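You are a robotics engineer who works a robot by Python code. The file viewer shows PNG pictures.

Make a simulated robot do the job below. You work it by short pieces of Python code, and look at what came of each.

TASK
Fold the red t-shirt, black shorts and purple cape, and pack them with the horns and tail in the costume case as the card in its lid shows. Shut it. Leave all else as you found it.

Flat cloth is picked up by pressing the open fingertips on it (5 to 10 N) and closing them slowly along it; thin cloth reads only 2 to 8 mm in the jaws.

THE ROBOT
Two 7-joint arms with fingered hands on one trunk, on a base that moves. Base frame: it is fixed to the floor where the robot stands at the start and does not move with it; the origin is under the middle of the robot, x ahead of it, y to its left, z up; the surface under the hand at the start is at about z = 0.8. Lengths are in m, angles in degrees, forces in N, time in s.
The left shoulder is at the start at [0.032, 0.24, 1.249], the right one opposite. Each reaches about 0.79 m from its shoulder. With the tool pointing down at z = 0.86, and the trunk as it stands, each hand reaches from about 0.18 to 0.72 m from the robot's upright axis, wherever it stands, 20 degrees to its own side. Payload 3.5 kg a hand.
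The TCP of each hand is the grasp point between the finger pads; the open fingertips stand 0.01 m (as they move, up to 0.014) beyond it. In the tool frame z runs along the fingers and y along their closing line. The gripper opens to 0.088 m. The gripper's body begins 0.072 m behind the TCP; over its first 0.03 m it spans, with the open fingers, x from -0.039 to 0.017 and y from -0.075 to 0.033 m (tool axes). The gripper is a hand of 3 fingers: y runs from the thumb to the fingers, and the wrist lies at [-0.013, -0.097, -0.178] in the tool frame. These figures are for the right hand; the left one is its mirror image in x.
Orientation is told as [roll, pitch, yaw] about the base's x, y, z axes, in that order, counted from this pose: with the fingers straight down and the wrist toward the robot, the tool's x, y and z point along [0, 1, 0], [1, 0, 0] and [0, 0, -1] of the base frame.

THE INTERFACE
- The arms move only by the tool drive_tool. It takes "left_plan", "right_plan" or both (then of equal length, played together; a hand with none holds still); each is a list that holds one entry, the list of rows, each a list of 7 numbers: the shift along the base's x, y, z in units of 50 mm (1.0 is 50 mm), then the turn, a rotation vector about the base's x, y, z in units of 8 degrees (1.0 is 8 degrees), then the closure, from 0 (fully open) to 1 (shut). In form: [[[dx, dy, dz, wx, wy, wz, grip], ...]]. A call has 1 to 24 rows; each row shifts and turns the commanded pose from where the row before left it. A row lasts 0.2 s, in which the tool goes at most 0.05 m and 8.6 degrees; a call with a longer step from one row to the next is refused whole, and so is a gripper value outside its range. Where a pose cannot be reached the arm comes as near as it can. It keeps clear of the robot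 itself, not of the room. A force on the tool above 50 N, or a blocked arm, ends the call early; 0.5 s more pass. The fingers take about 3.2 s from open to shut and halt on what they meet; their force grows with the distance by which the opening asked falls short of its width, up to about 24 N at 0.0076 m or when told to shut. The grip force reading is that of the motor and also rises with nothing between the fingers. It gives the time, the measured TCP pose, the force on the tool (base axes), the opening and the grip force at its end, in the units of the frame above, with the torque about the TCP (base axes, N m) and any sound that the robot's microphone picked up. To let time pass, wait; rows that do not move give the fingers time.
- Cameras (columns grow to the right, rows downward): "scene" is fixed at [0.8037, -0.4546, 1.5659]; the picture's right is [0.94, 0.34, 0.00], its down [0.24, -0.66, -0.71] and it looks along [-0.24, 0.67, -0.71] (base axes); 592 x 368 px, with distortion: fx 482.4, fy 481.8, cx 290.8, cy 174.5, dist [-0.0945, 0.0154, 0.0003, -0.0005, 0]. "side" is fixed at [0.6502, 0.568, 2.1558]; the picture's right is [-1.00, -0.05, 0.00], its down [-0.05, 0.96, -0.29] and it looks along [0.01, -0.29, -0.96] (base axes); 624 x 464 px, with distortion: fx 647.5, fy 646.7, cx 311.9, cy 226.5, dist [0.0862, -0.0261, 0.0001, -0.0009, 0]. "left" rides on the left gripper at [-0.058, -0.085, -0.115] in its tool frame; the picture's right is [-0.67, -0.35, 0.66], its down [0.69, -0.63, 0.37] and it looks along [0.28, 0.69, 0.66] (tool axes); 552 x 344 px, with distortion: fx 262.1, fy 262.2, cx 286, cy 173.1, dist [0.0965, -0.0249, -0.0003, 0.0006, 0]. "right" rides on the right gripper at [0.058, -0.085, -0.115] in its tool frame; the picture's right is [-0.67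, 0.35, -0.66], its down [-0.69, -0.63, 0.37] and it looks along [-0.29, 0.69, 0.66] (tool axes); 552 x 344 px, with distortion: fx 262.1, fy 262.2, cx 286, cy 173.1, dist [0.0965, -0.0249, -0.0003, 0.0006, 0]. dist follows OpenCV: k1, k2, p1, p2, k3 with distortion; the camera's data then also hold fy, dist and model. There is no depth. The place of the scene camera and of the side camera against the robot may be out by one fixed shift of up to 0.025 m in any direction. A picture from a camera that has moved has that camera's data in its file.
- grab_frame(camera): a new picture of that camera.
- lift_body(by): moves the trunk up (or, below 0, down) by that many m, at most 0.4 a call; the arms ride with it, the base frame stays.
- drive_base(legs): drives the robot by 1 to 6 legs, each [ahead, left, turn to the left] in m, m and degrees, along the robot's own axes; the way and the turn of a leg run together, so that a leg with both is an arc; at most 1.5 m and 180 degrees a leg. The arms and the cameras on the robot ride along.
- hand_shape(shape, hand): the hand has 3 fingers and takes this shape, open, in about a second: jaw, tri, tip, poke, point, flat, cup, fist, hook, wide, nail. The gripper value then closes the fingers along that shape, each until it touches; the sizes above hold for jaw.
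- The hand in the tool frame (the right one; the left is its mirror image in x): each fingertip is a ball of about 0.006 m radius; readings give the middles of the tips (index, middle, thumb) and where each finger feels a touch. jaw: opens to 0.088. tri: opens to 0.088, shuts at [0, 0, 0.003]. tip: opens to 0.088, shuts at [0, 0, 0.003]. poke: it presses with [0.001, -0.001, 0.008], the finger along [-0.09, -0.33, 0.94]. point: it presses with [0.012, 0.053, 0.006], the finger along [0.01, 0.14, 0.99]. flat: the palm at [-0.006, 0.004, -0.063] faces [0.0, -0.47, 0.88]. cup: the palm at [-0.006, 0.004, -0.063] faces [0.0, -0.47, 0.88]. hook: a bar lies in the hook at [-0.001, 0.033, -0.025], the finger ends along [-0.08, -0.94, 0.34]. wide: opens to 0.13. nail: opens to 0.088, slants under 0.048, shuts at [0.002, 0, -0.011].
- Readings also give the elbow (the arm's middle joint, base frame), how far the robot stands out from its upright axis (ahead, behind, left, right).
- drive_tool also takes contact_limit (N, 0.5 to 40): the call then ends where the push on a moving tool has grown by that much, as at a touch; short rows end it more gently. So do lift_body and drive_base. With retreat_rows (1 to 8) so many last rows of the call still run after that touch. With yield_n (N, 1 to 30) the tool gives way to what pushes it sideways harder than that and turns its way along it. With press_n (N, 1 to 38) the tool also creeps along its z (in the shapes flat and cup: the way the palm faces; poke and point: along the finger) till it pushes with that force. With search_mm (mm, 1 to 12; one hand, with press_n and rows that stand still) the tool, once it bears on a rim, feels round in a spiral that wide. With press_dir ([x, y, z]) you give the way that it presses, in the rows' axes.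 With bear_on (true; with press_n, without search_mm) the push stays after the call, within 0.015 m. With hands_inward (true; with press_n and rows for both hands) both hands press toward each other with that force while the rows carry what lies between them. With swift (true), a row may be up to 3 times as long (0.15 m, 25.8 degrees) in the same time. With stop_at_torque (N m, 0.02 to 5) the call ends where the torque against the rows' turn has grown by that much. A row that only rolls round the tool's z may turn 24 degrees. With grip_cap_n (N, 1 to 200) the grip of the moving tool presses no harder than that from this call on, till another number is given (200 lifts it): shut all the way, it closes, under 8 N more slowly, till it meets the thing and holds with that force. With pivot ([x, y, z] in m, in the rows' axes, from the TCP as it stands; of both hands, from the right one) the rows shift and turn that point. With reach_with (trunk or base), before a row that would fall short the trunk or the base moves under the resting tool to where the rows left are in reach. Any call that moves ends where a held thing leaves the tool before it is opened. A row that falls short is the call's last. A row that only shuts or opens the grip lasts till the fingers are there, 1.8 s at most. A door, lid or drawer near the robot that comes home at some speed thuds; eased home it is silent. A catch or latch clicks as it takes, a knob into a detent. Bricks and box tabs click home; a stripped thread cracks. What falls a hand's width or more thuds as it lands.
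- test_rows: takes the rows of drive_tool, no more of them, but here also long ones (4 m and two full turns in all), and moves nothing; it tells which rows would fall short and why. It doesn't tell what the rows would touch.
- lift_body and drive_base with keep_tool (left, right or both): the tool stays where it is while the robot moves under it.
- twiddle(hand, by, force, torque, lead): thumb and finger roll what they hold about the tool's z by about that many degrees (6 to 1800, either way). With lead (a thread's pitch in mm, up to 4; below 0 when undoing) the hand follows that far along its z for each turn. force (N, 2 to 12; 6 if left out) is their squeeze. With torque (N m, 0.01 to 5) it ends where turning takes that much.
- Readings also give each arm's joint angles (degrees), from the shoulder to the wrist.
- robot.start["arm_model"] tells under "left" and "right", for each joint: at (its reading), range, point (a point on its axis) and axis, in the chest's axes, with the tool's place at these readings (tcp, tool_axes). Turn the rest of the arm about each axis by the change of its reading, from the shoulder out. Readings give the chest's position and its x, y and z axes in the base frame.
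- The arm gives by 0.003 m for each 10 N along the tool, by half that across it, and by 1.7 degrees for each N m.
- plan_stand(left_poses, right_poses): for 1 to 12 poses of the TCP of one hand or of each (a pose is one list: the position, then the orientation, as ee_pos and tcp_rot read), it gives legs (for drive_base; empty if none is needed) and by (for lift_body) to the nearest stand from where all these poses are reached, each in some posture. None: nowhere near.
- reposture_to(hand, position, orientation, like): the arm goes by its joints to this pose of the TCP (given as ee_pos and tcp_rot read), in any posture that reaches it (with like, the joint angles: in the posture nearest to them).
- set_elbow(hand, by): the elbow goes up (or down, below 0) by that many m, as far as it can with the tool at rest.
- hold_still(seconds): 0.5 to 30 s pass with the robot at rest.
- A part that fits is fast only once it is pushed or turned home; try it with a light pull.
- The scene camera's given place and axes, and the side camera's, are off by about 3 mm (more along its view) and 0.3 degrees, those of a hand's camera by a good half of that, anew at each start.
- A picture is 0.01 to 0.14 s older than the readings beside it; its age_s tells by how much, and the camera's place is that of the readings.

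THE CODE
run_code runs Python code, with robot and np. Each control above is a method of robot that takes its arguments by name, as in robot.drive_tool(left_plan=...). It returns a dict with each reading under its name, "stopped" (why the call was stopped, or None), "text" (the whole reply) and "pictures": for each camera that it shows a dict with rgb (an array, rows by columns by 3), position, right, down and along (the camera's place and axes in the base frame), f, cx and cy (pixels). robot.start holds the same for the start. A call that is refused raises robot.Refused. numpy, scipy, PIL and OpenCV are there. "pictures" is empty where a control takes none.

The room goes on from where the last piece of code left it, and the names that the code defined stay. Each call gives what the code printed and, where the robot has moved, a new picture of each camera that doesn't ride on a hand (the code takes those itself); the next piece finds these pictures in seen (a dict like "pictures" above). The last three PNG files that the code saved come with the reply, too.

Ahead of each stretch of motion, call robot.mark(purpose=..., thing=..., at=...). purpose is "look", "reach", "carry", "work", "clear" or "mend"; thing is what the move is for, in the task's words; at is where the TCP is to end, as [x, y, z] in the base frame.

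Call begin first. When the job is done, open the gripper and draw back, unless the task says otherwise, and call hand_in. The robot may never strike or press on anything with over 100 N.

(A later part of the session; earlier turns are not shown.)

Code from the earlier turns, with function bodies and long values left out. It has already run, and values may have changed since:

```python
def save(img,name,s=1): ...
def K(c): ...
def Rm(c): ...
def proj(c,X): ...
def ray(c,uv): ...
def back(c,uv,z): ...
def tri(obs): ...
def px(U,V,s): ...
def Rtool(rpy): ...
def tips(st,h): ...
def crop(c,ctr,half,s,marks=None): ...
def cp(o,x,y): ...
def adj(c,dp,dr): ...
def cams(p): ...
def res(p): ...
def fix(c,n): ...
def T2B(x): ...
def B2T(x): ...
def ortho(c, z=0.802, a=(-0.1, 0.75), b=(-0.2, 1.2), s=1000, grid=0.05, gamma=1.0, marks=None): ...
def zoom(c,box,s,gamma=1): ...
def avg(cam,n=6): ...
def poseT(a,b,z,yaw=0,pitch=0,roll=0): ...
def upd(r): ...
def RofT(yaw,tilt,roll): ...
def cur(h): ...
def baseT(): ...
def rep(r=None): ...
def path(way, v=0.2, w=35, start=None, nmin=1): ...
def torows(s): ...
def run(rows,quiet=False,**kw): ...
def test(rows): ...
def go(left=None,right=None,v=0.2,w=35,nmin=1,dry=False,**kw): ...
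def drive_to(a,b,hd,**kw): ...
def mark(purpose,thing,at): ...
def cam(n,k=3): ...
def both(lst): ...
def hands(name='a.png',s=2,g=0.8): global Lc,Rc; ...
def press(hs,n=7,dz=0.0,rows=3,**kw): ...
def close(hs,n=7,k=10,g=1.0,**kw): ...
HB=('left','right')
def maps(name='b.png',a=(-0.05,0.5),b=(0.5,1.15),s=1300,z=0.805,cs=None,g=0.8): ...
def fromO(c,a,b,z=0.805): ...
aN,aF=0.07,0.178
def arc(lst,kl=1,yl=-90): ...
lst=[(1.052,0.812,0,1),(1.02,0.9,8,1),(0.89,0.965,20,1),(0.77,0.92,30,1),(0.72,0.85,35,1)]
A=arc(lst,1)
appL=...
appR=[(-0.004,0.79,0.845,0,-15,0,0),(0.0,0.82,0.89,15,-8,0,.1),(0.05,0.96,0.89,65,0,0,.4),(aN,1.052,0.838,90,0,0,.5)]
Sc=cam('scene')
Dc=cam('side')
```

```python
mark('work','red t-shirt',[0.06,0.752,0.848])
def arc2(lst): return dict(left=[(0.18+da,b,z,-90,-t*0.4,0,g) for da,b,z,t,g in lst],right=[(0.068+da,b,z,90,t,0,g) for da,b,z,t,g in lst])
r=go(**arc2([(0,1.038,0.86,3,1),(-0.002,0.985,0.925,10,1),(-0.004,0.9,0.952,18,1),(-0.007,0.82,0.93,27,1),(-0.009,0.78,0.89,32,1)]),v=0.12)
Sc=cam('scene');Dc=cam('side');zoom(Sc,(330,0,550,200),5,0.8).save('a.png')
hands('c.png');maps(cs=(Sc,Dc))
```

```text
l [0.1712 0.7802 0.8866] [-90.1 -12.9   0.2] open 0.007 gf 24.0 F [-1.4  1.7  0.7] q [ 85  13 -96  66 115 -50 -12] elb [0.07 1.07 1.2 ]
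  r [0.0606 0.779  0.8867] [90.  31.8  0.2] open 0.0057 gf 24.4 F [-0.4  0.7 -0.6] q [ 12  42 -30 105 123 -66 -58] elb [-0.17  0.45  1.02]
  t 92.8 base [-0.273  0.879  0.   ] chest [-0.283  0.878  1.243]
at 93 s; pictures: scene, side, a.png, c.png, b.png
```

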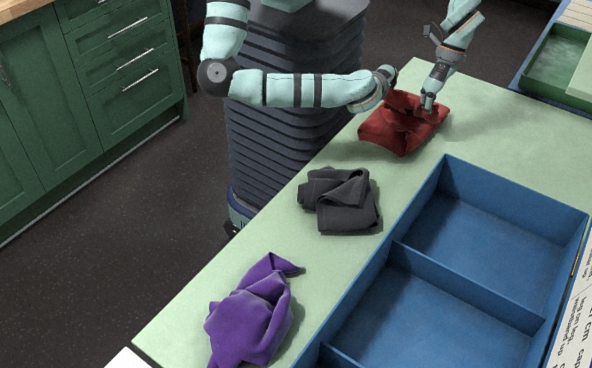

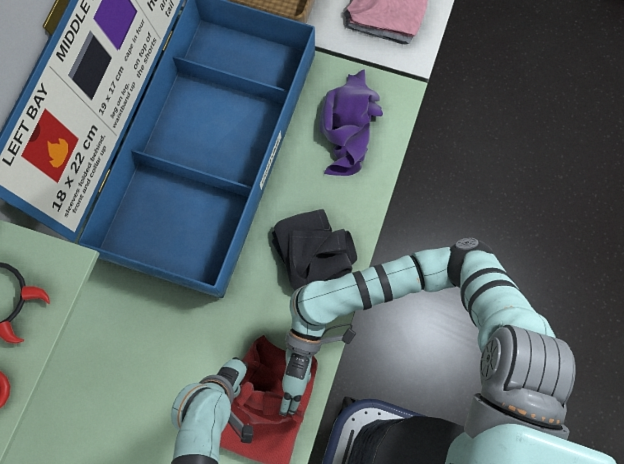

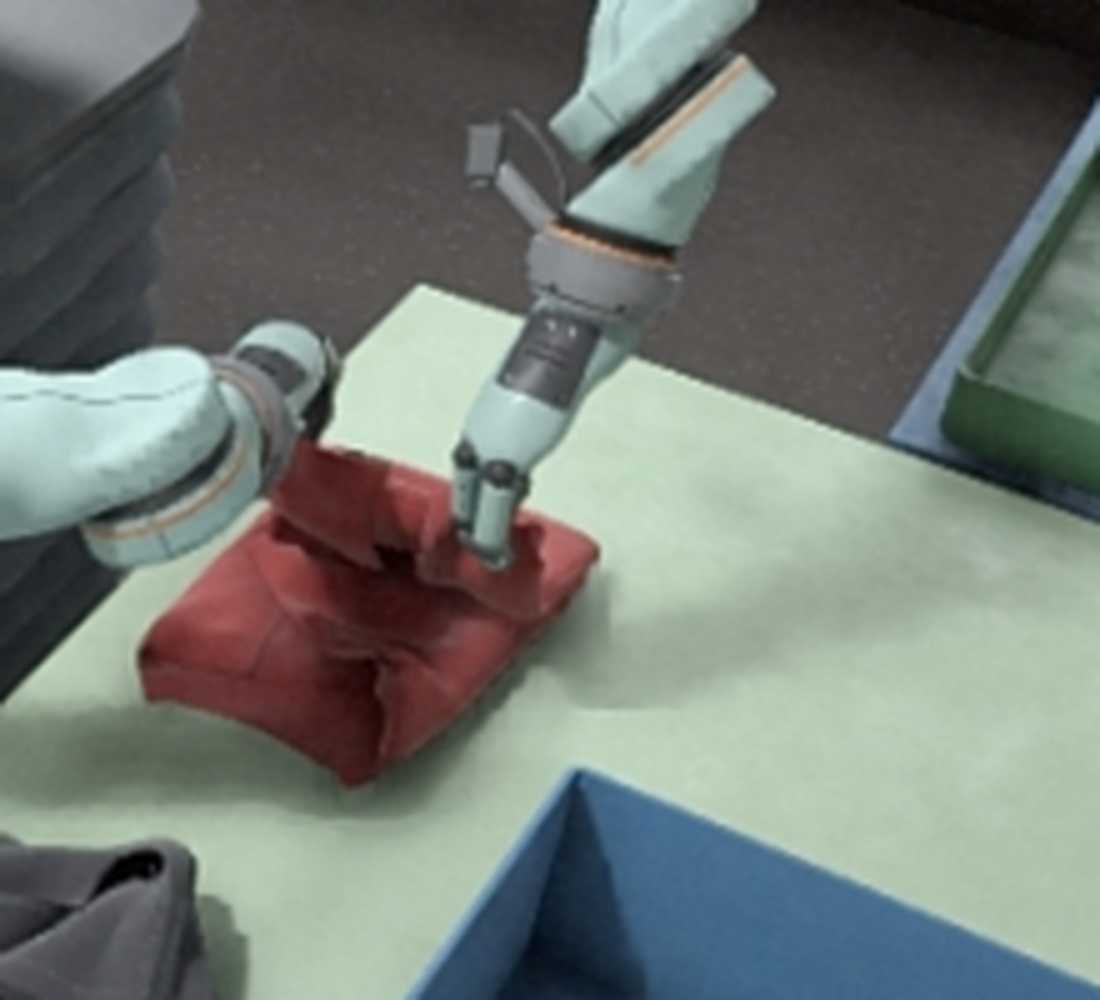

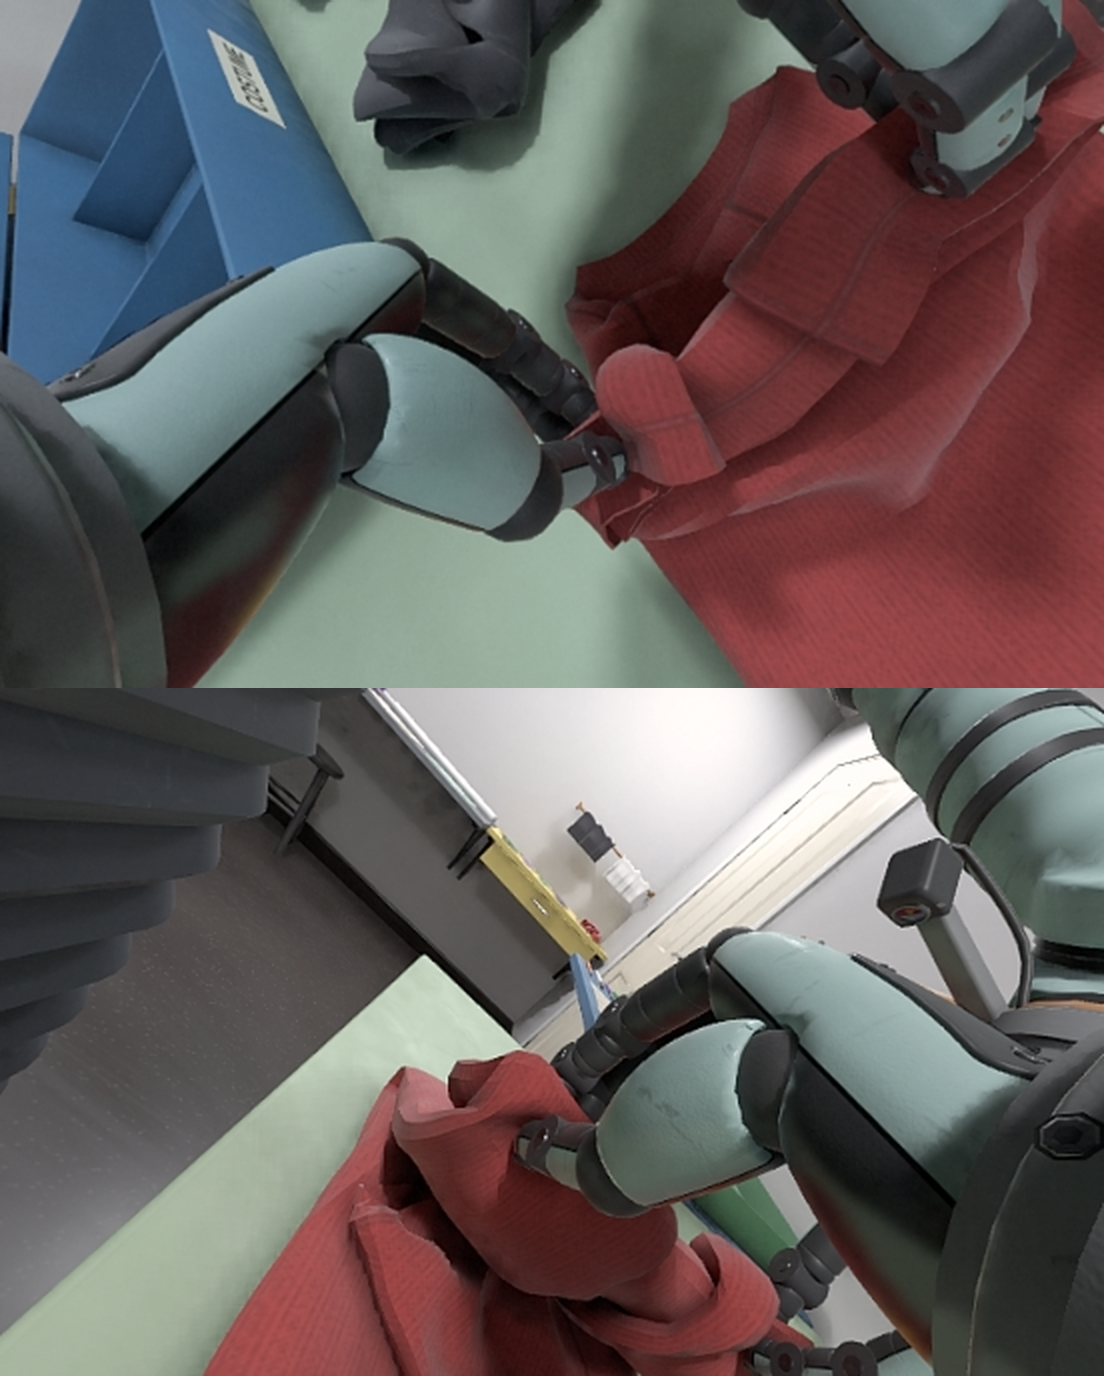

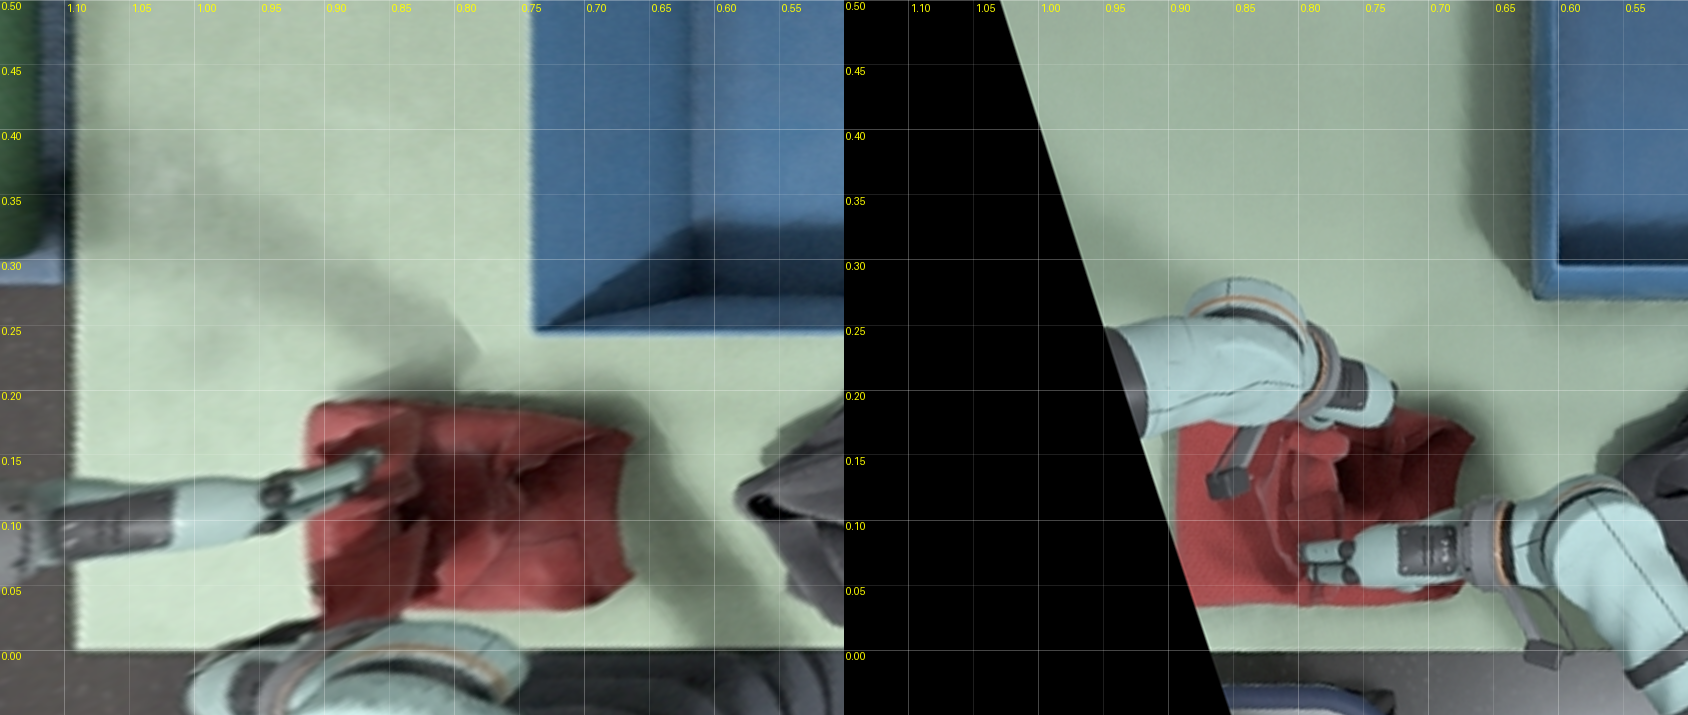

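```python
r=go(**arc2([(-0.01,0.748,0.853,35,1)]),v=0.06)
Sc=cam('scene');Dc=cam('side');zoom(Sc,(330,0,550,200),5,0.8).save('a.png')
hands('c.png');maps(cs=(Sc,Dc))
```

```text
l [0.1699 0.7477 0.8528] [-89.7 -13.9  -0.2] open 0.0054 gf 24.1 F [0.1 1.  1.8] q [ 82   2 -97  52 118 -51 -17] elb [0.05 1.03 1.17]
  r [0.058  0.7488 0.853 ] [90.3 34.7 -0.2] open 0.0057 gf 24.3 F [-0.9  2.8  0.5] q [  8  40 -28  96 132 -72 -69] elb [-0.19  0.46  1.01]
  t 94.3 base [-0.273  0.879  0.   ] chest [-0.283  0.877  1.243]
at 96 s; pictures: scene, side, a.png, c.png, b.png
```

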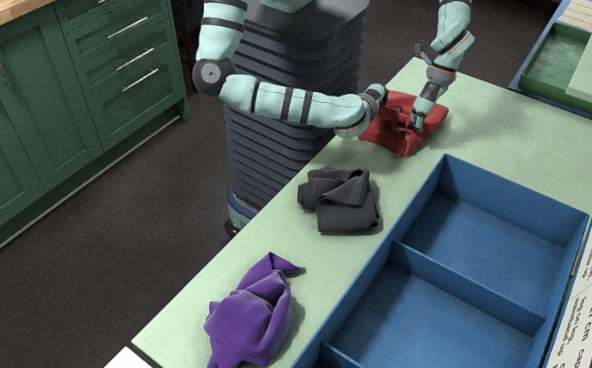

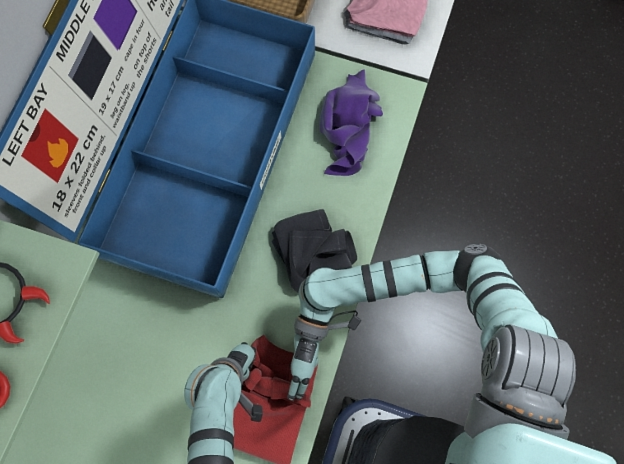

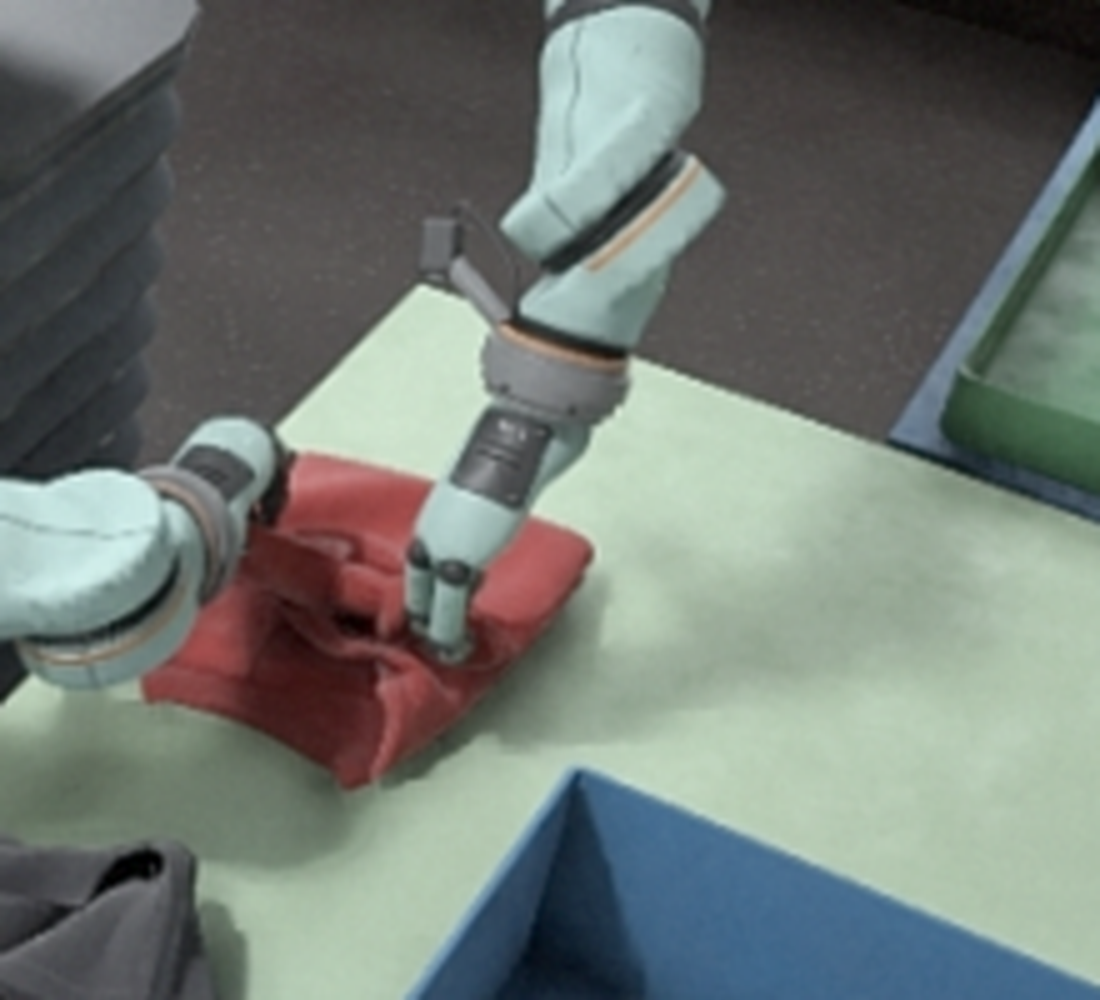

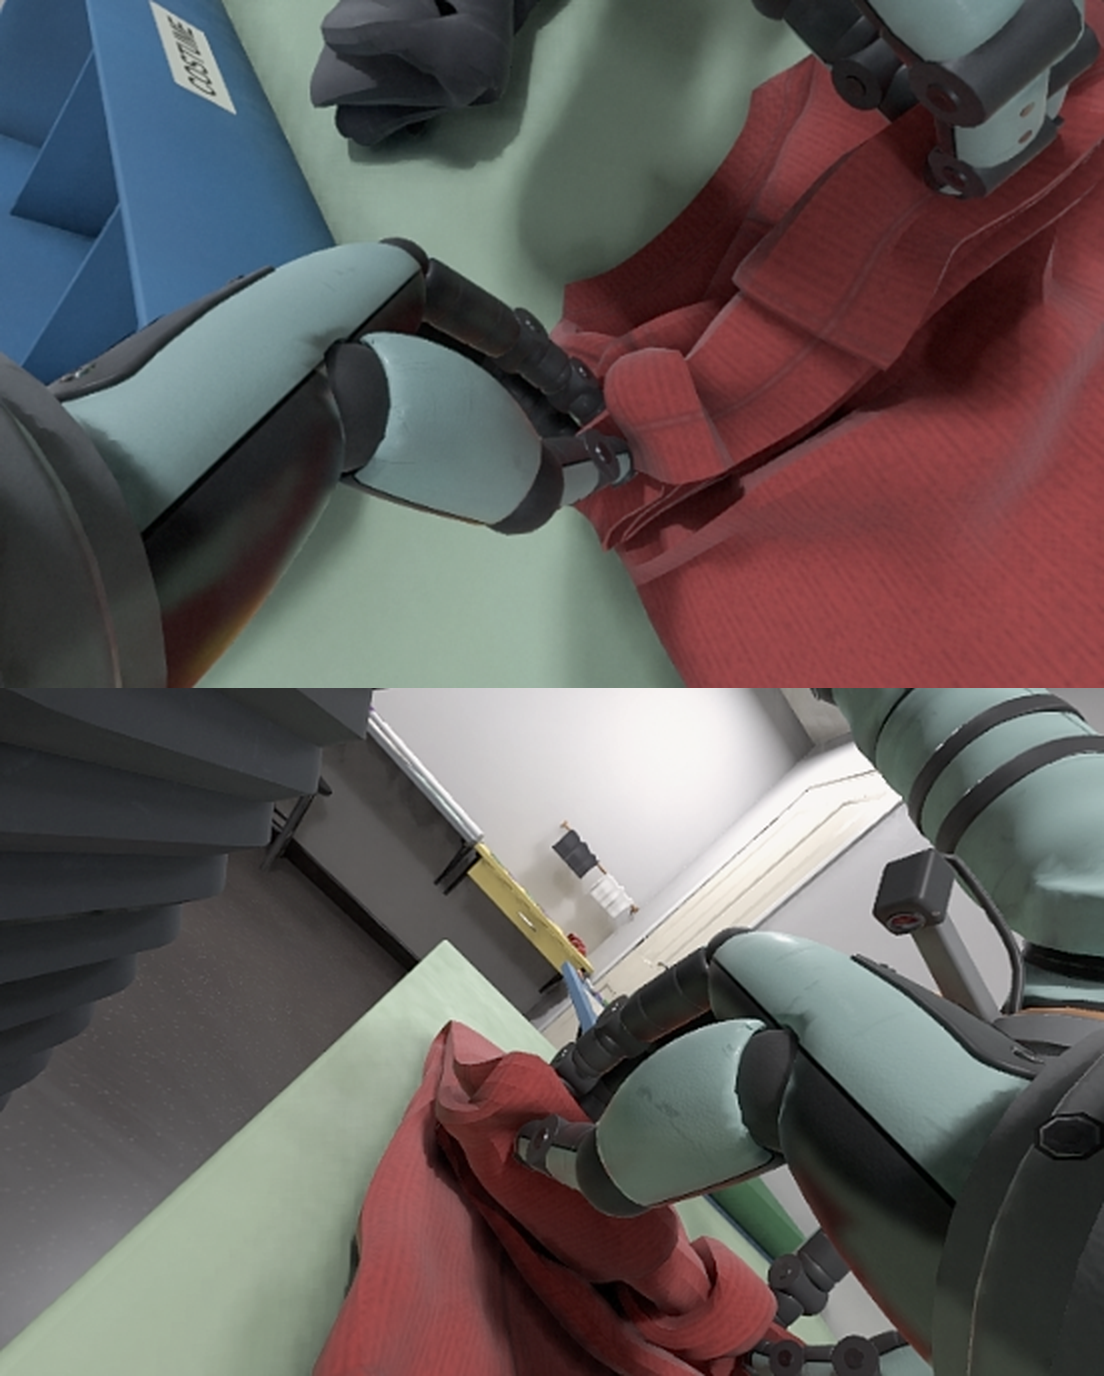

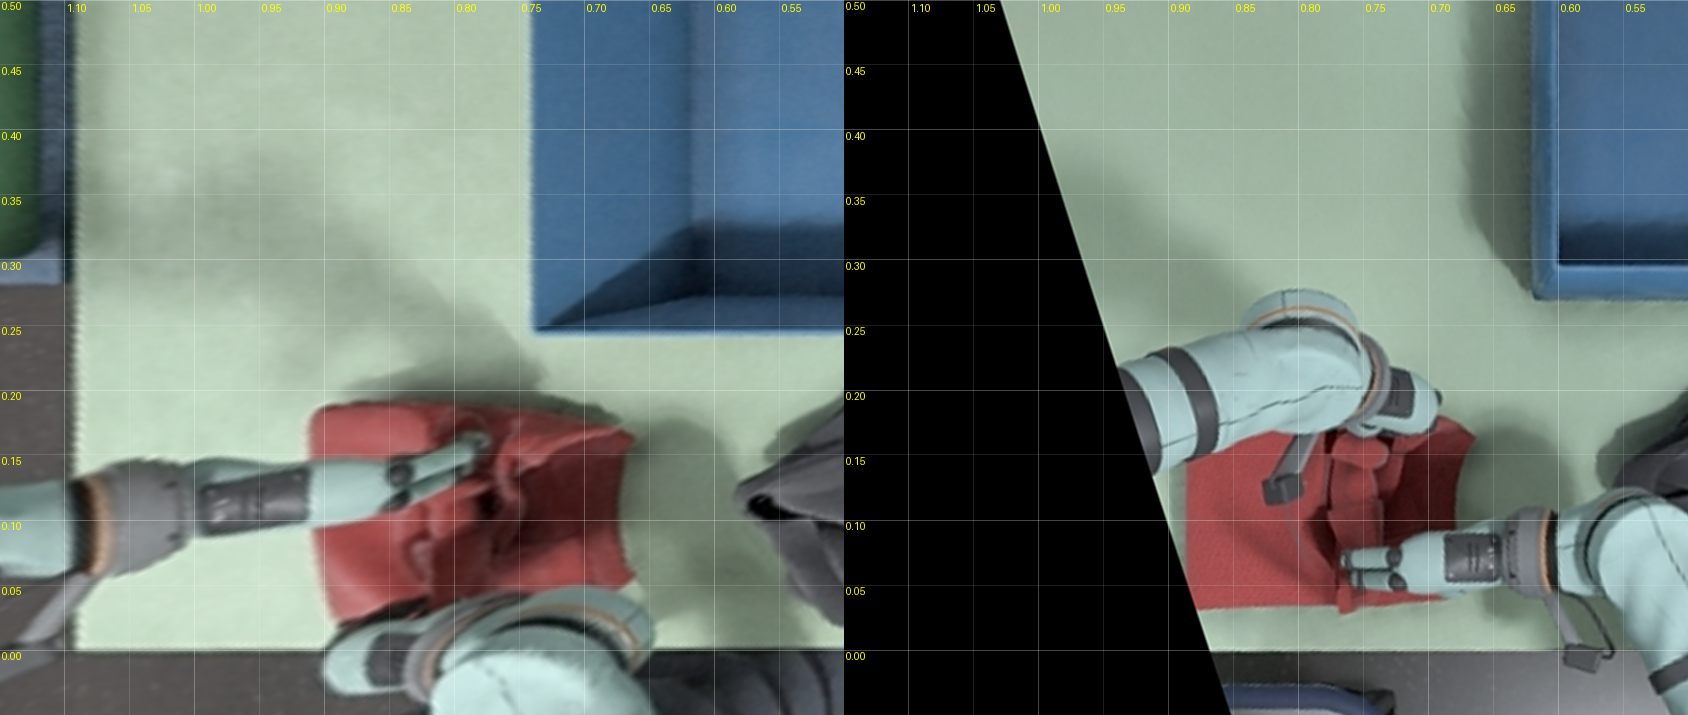

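```python
mark('clear','red t-shirt',[0.06,0.70,0.87])
r=go(left=[(0.168,0.752,0.862,-90,-2,0,.25)],right=[(0.062,0.752,0.862,90,10,0,.25)],v=0.05,w=20,nmin=8)
Sc=cam('scene');Dc=cam('side');zoom(Sc,(330,0,550,200),5,0.8).save('a.png')
hands('c.png');maps(cs=(Sc,Dc))
```

```text
l [0.1683 0.7526 0.8628] [-90.1  -2.3   0.2] open 0.0635 gf 0.0 F [-1.  -0.3  0.9] q [ 78  11 -92  63 113 -41 -23] elb [0.06 1.08 1.16]
  r [0.062  0.7511 0.8618] [90.2 10.5 -0.3] open 0.0624 gf 0.0 F [ 0.2  0.9 -1.9] q [ 19  48 -39 111 102 -67 -37] elb [-0.14  0.43  1.04]
  t 97.8 base [-0.273  0.879  0.   ] chest [-0.283  0.877  1.243]
at 98 s; pictures: scene, side, a.png, c.png, b.png
```

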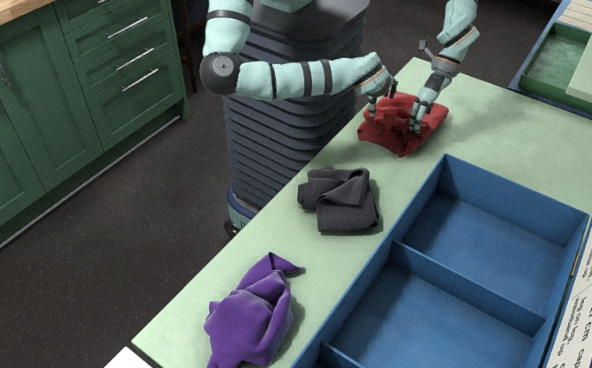

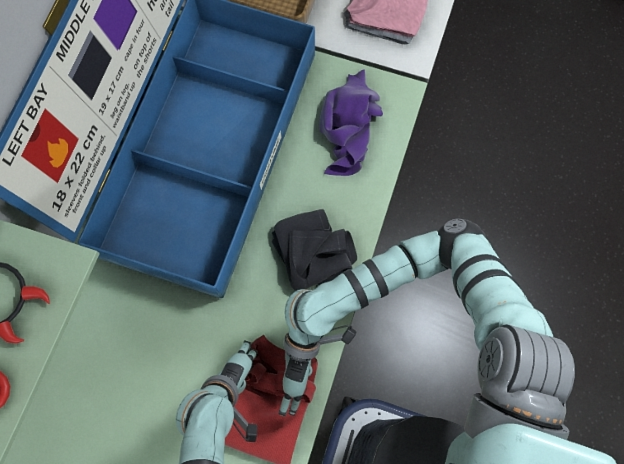

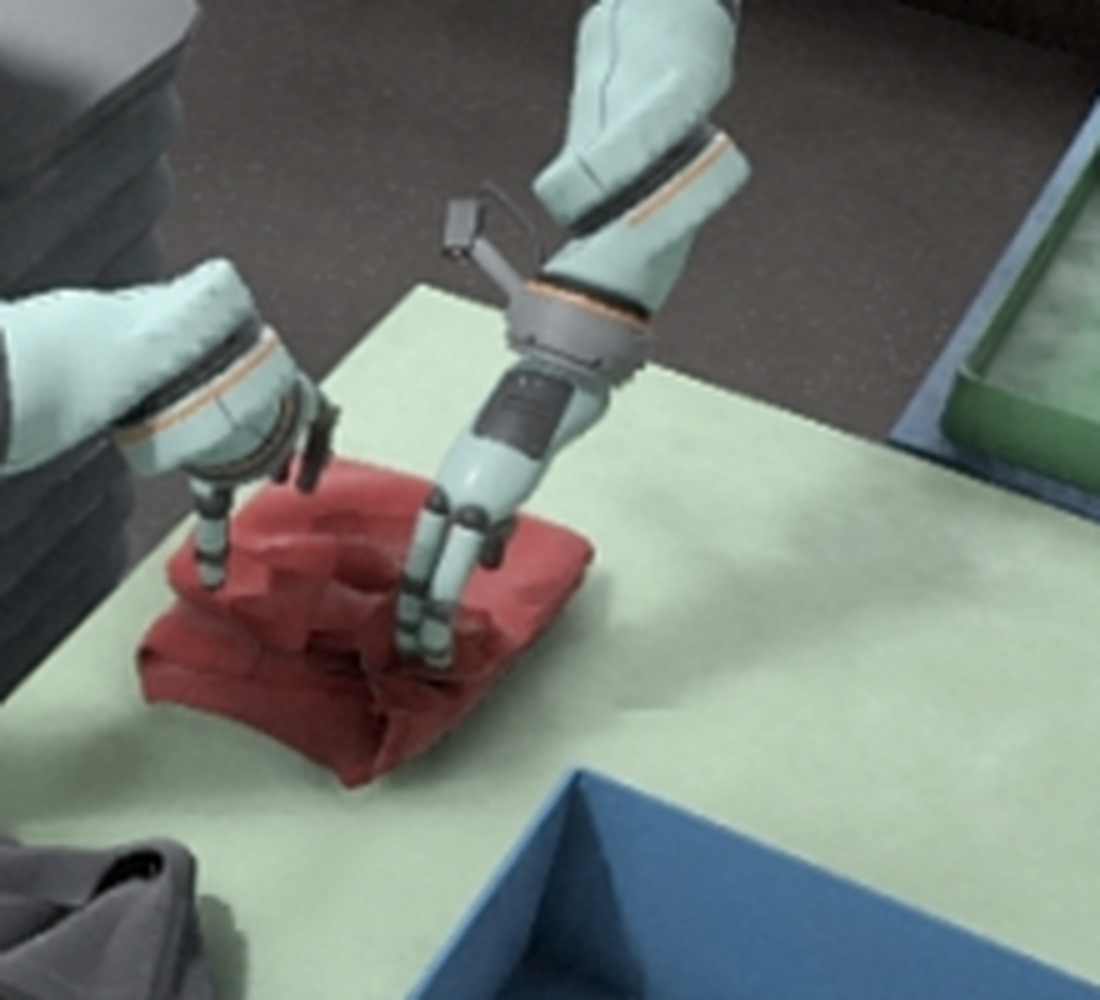

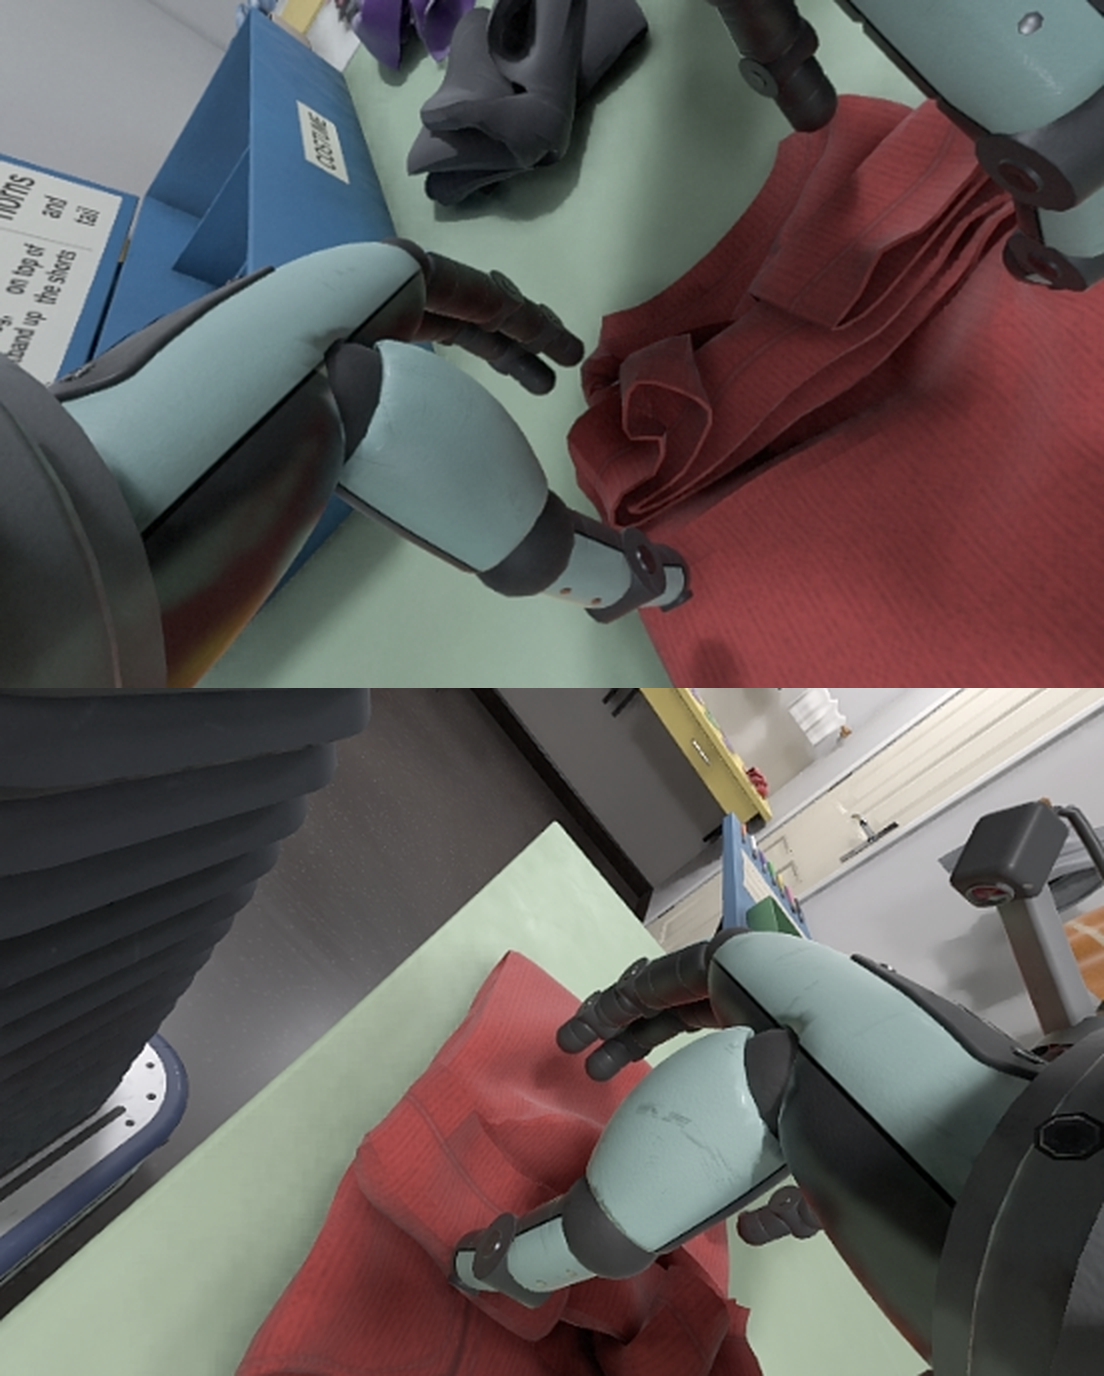

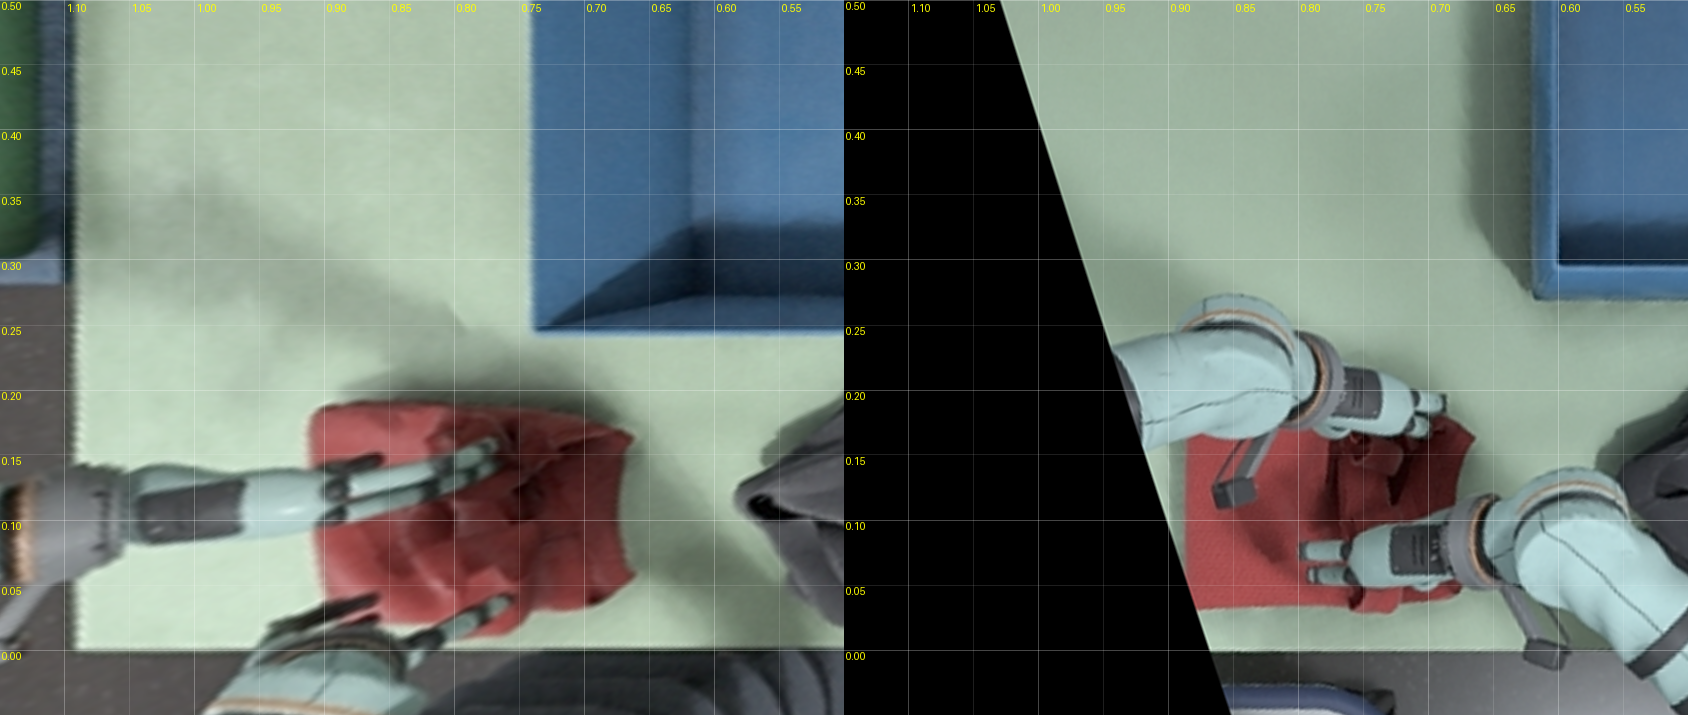

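```python
mark('work','red t-shirt',[0.068,0.66,0.85])
wl=[(0.162,0.757,0.858,-90,22,0,.25),(0.162,0.752,0.853,-90,24,0,.25),(0.162,0.70,0.853,-90,24,0,.25)]
wr=[(0.066,0.757,0.858,90,-16,0,.25),(0.066,0.752,0.852,90,-18,0,.25),(0.066,0.70,0.852,90,-18,0,.25)]
if go(left=wl,right=wr,dry=True): r=go(left=wl,right=wr,v=0.05,w=30)
Sc=cam('scene');Dc=cam('side');zoom(Sc,(330,0,550,200),5,0.8).save('a.png')
hands('c.png');maps(cs=(Sc,Dc))
```

```text
TEST n=7 k=1 ['every row is in reach']
  l [0.1622 0.7001 0.8524] [-90.1  23.8  -0.2] open 0.0653 gf 0.1 F [-2.3 -0.1 -1.6] q [ 57   6 -69  54 124 -37 -62] elb [0.01 1.08 1.07]
  r [0.066  0.7008 0.8521] [ 90.  -18.1   0.2] open 0.064 gf 0.0 F [ 0.8  2.1 -0.9] q [ 32  52 -52 114  89 -85  -8] elb [-0.09  0.43  1.08]
  t 100.7 base [-0.273  0.879  0.   ] chest [-0.283  0.877  1.243]
at 103 s; pictures: scene, side, a.png, c.png, b.png
```

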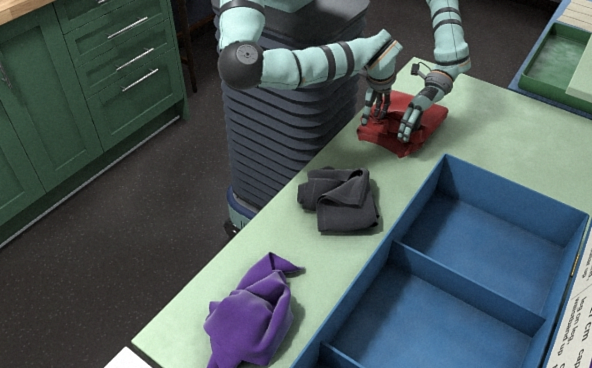

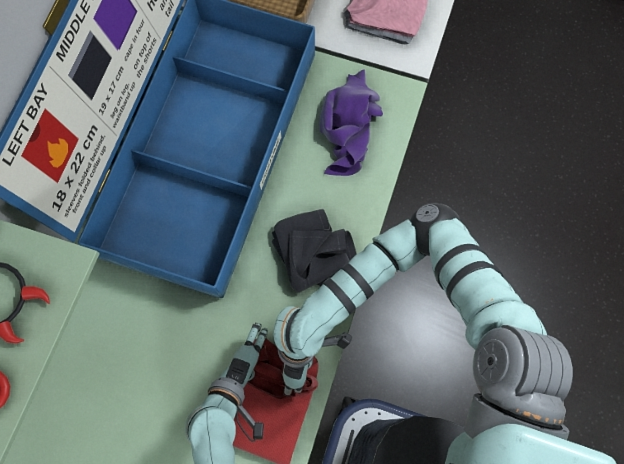

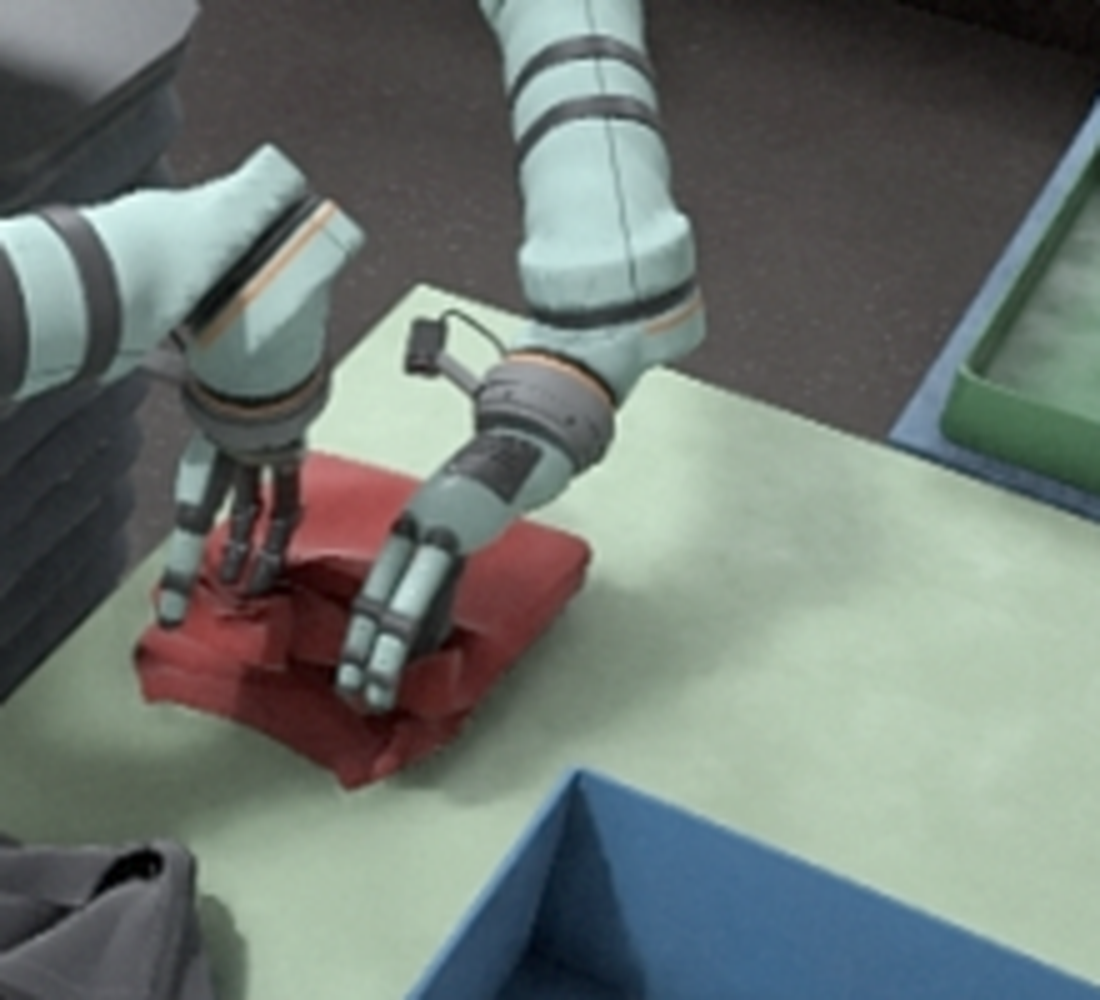

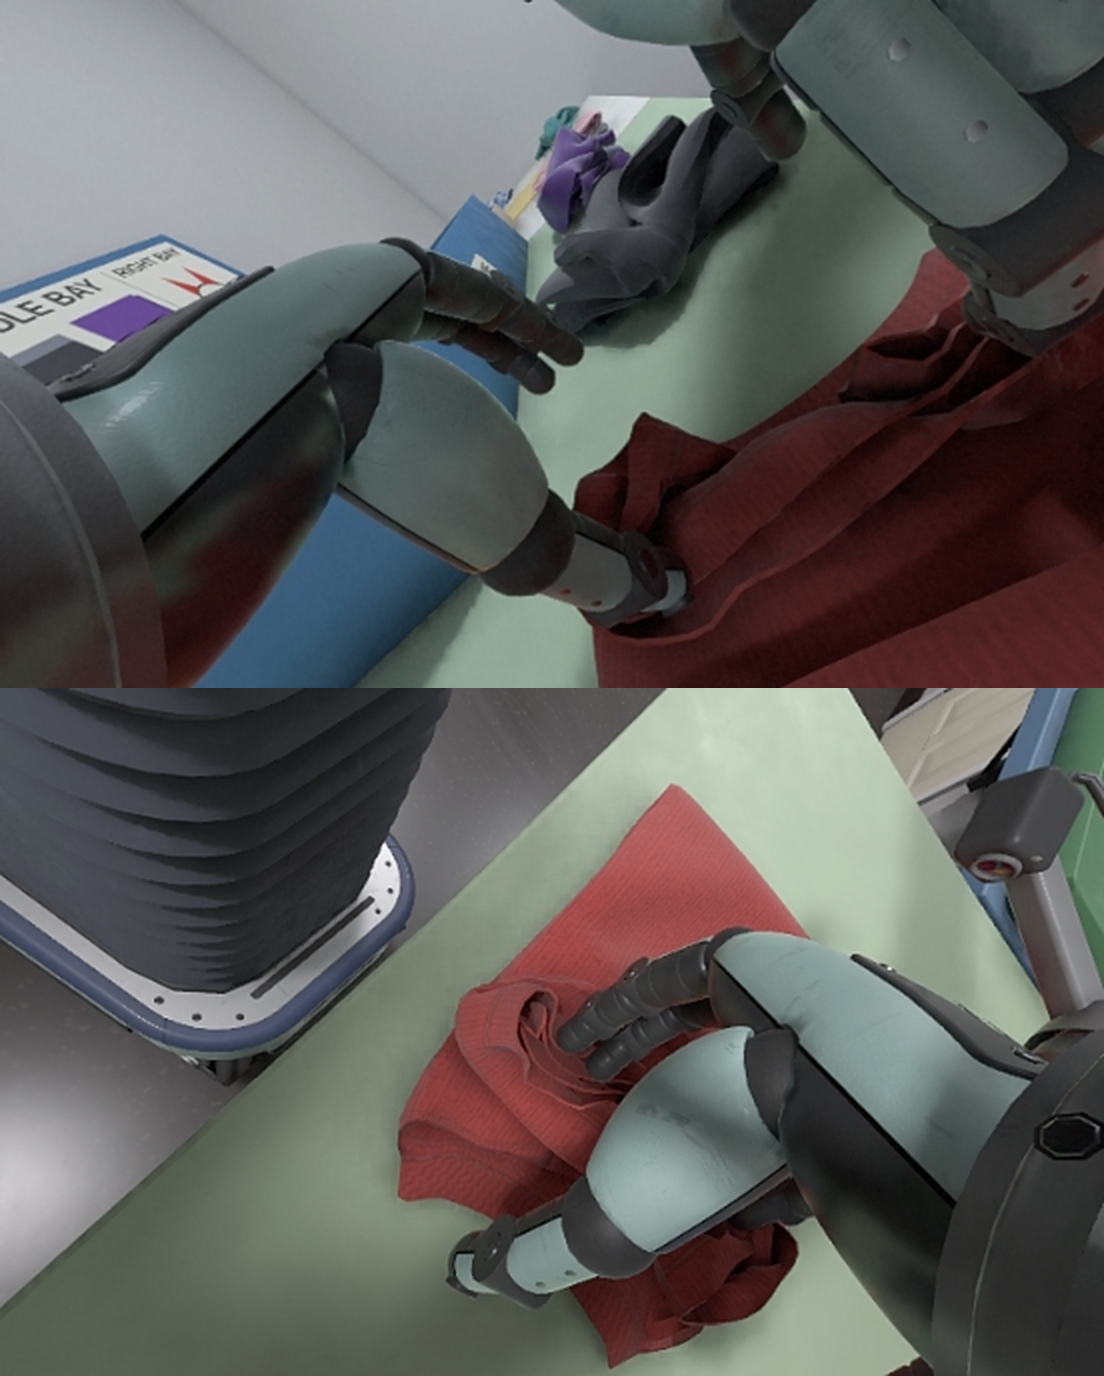

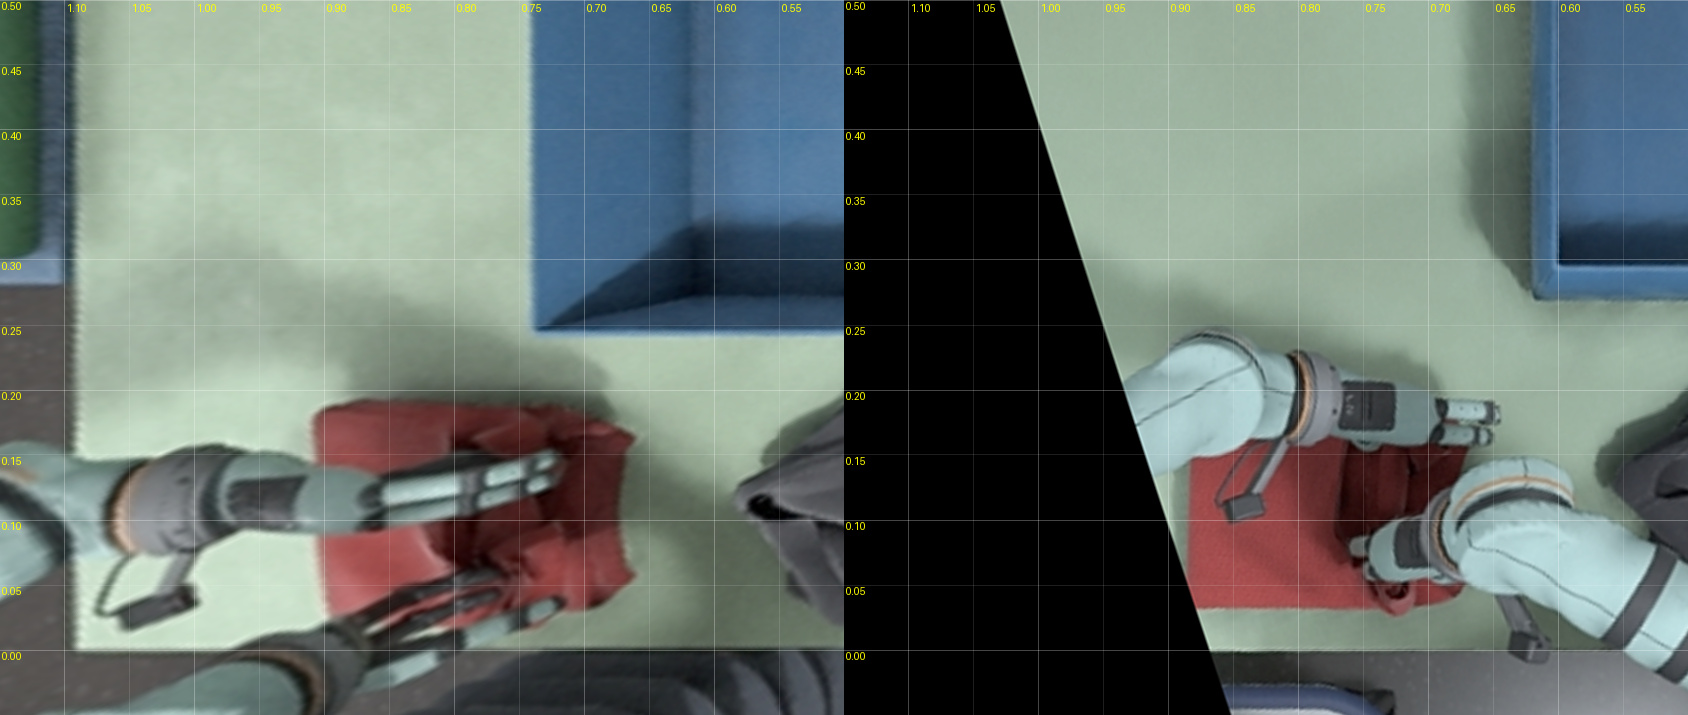

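```python
wl=[(0.162,0.665,0.85,-90,24,0,.25),(0.162,0.635,0.85,-90,24,0,.25),(0.162,0.625,0.89,-90,24,0,.25)]
wr=[(0.066,0.665,0.848,90,-18,0,.25),(0.066,0.635,0.848,90,-18,0,.25),(0.066,0.625,0.89,90,-18,0,.25)]
if go(left=wl,right=wr,dry=True): r=go(left=wl,right=wr,v=0.06,w=30)
Sc=cam('scene');Dc=cam('side');zoom(Sc,(330,0,550,200),5,0.8).save('a.png')
hands('c.png');maps(cs=(Sc,Dc,Lc,Rc))
```

```text
TEST n=4 k=1 ['every row is in reach']
  l [0.1618 0.625  0.8896] [-90.2  24.1   0.1] open 0.0653 gf 0.1 F [-1.3 -0.7  0.1] q [ 69  -5 -77  42 137 -33 -65] elb [0.02 1.01 1.11]
  r [0.0657 0.6247 0.8906] [ 90.  -18.1   0.2] open 0.064 gf 0.0 F [ 0.   1.4 -0.7] q [ 30  67 -46 118 100 -82 -17] elb [-0.12  0.38  1.13]
  t 108.2 base [-0.273  0.879  0.   ] chest [-0.283  0.877  1.243]
at 108 s; pictures: scene, side, a.png, c.png, b.png
```

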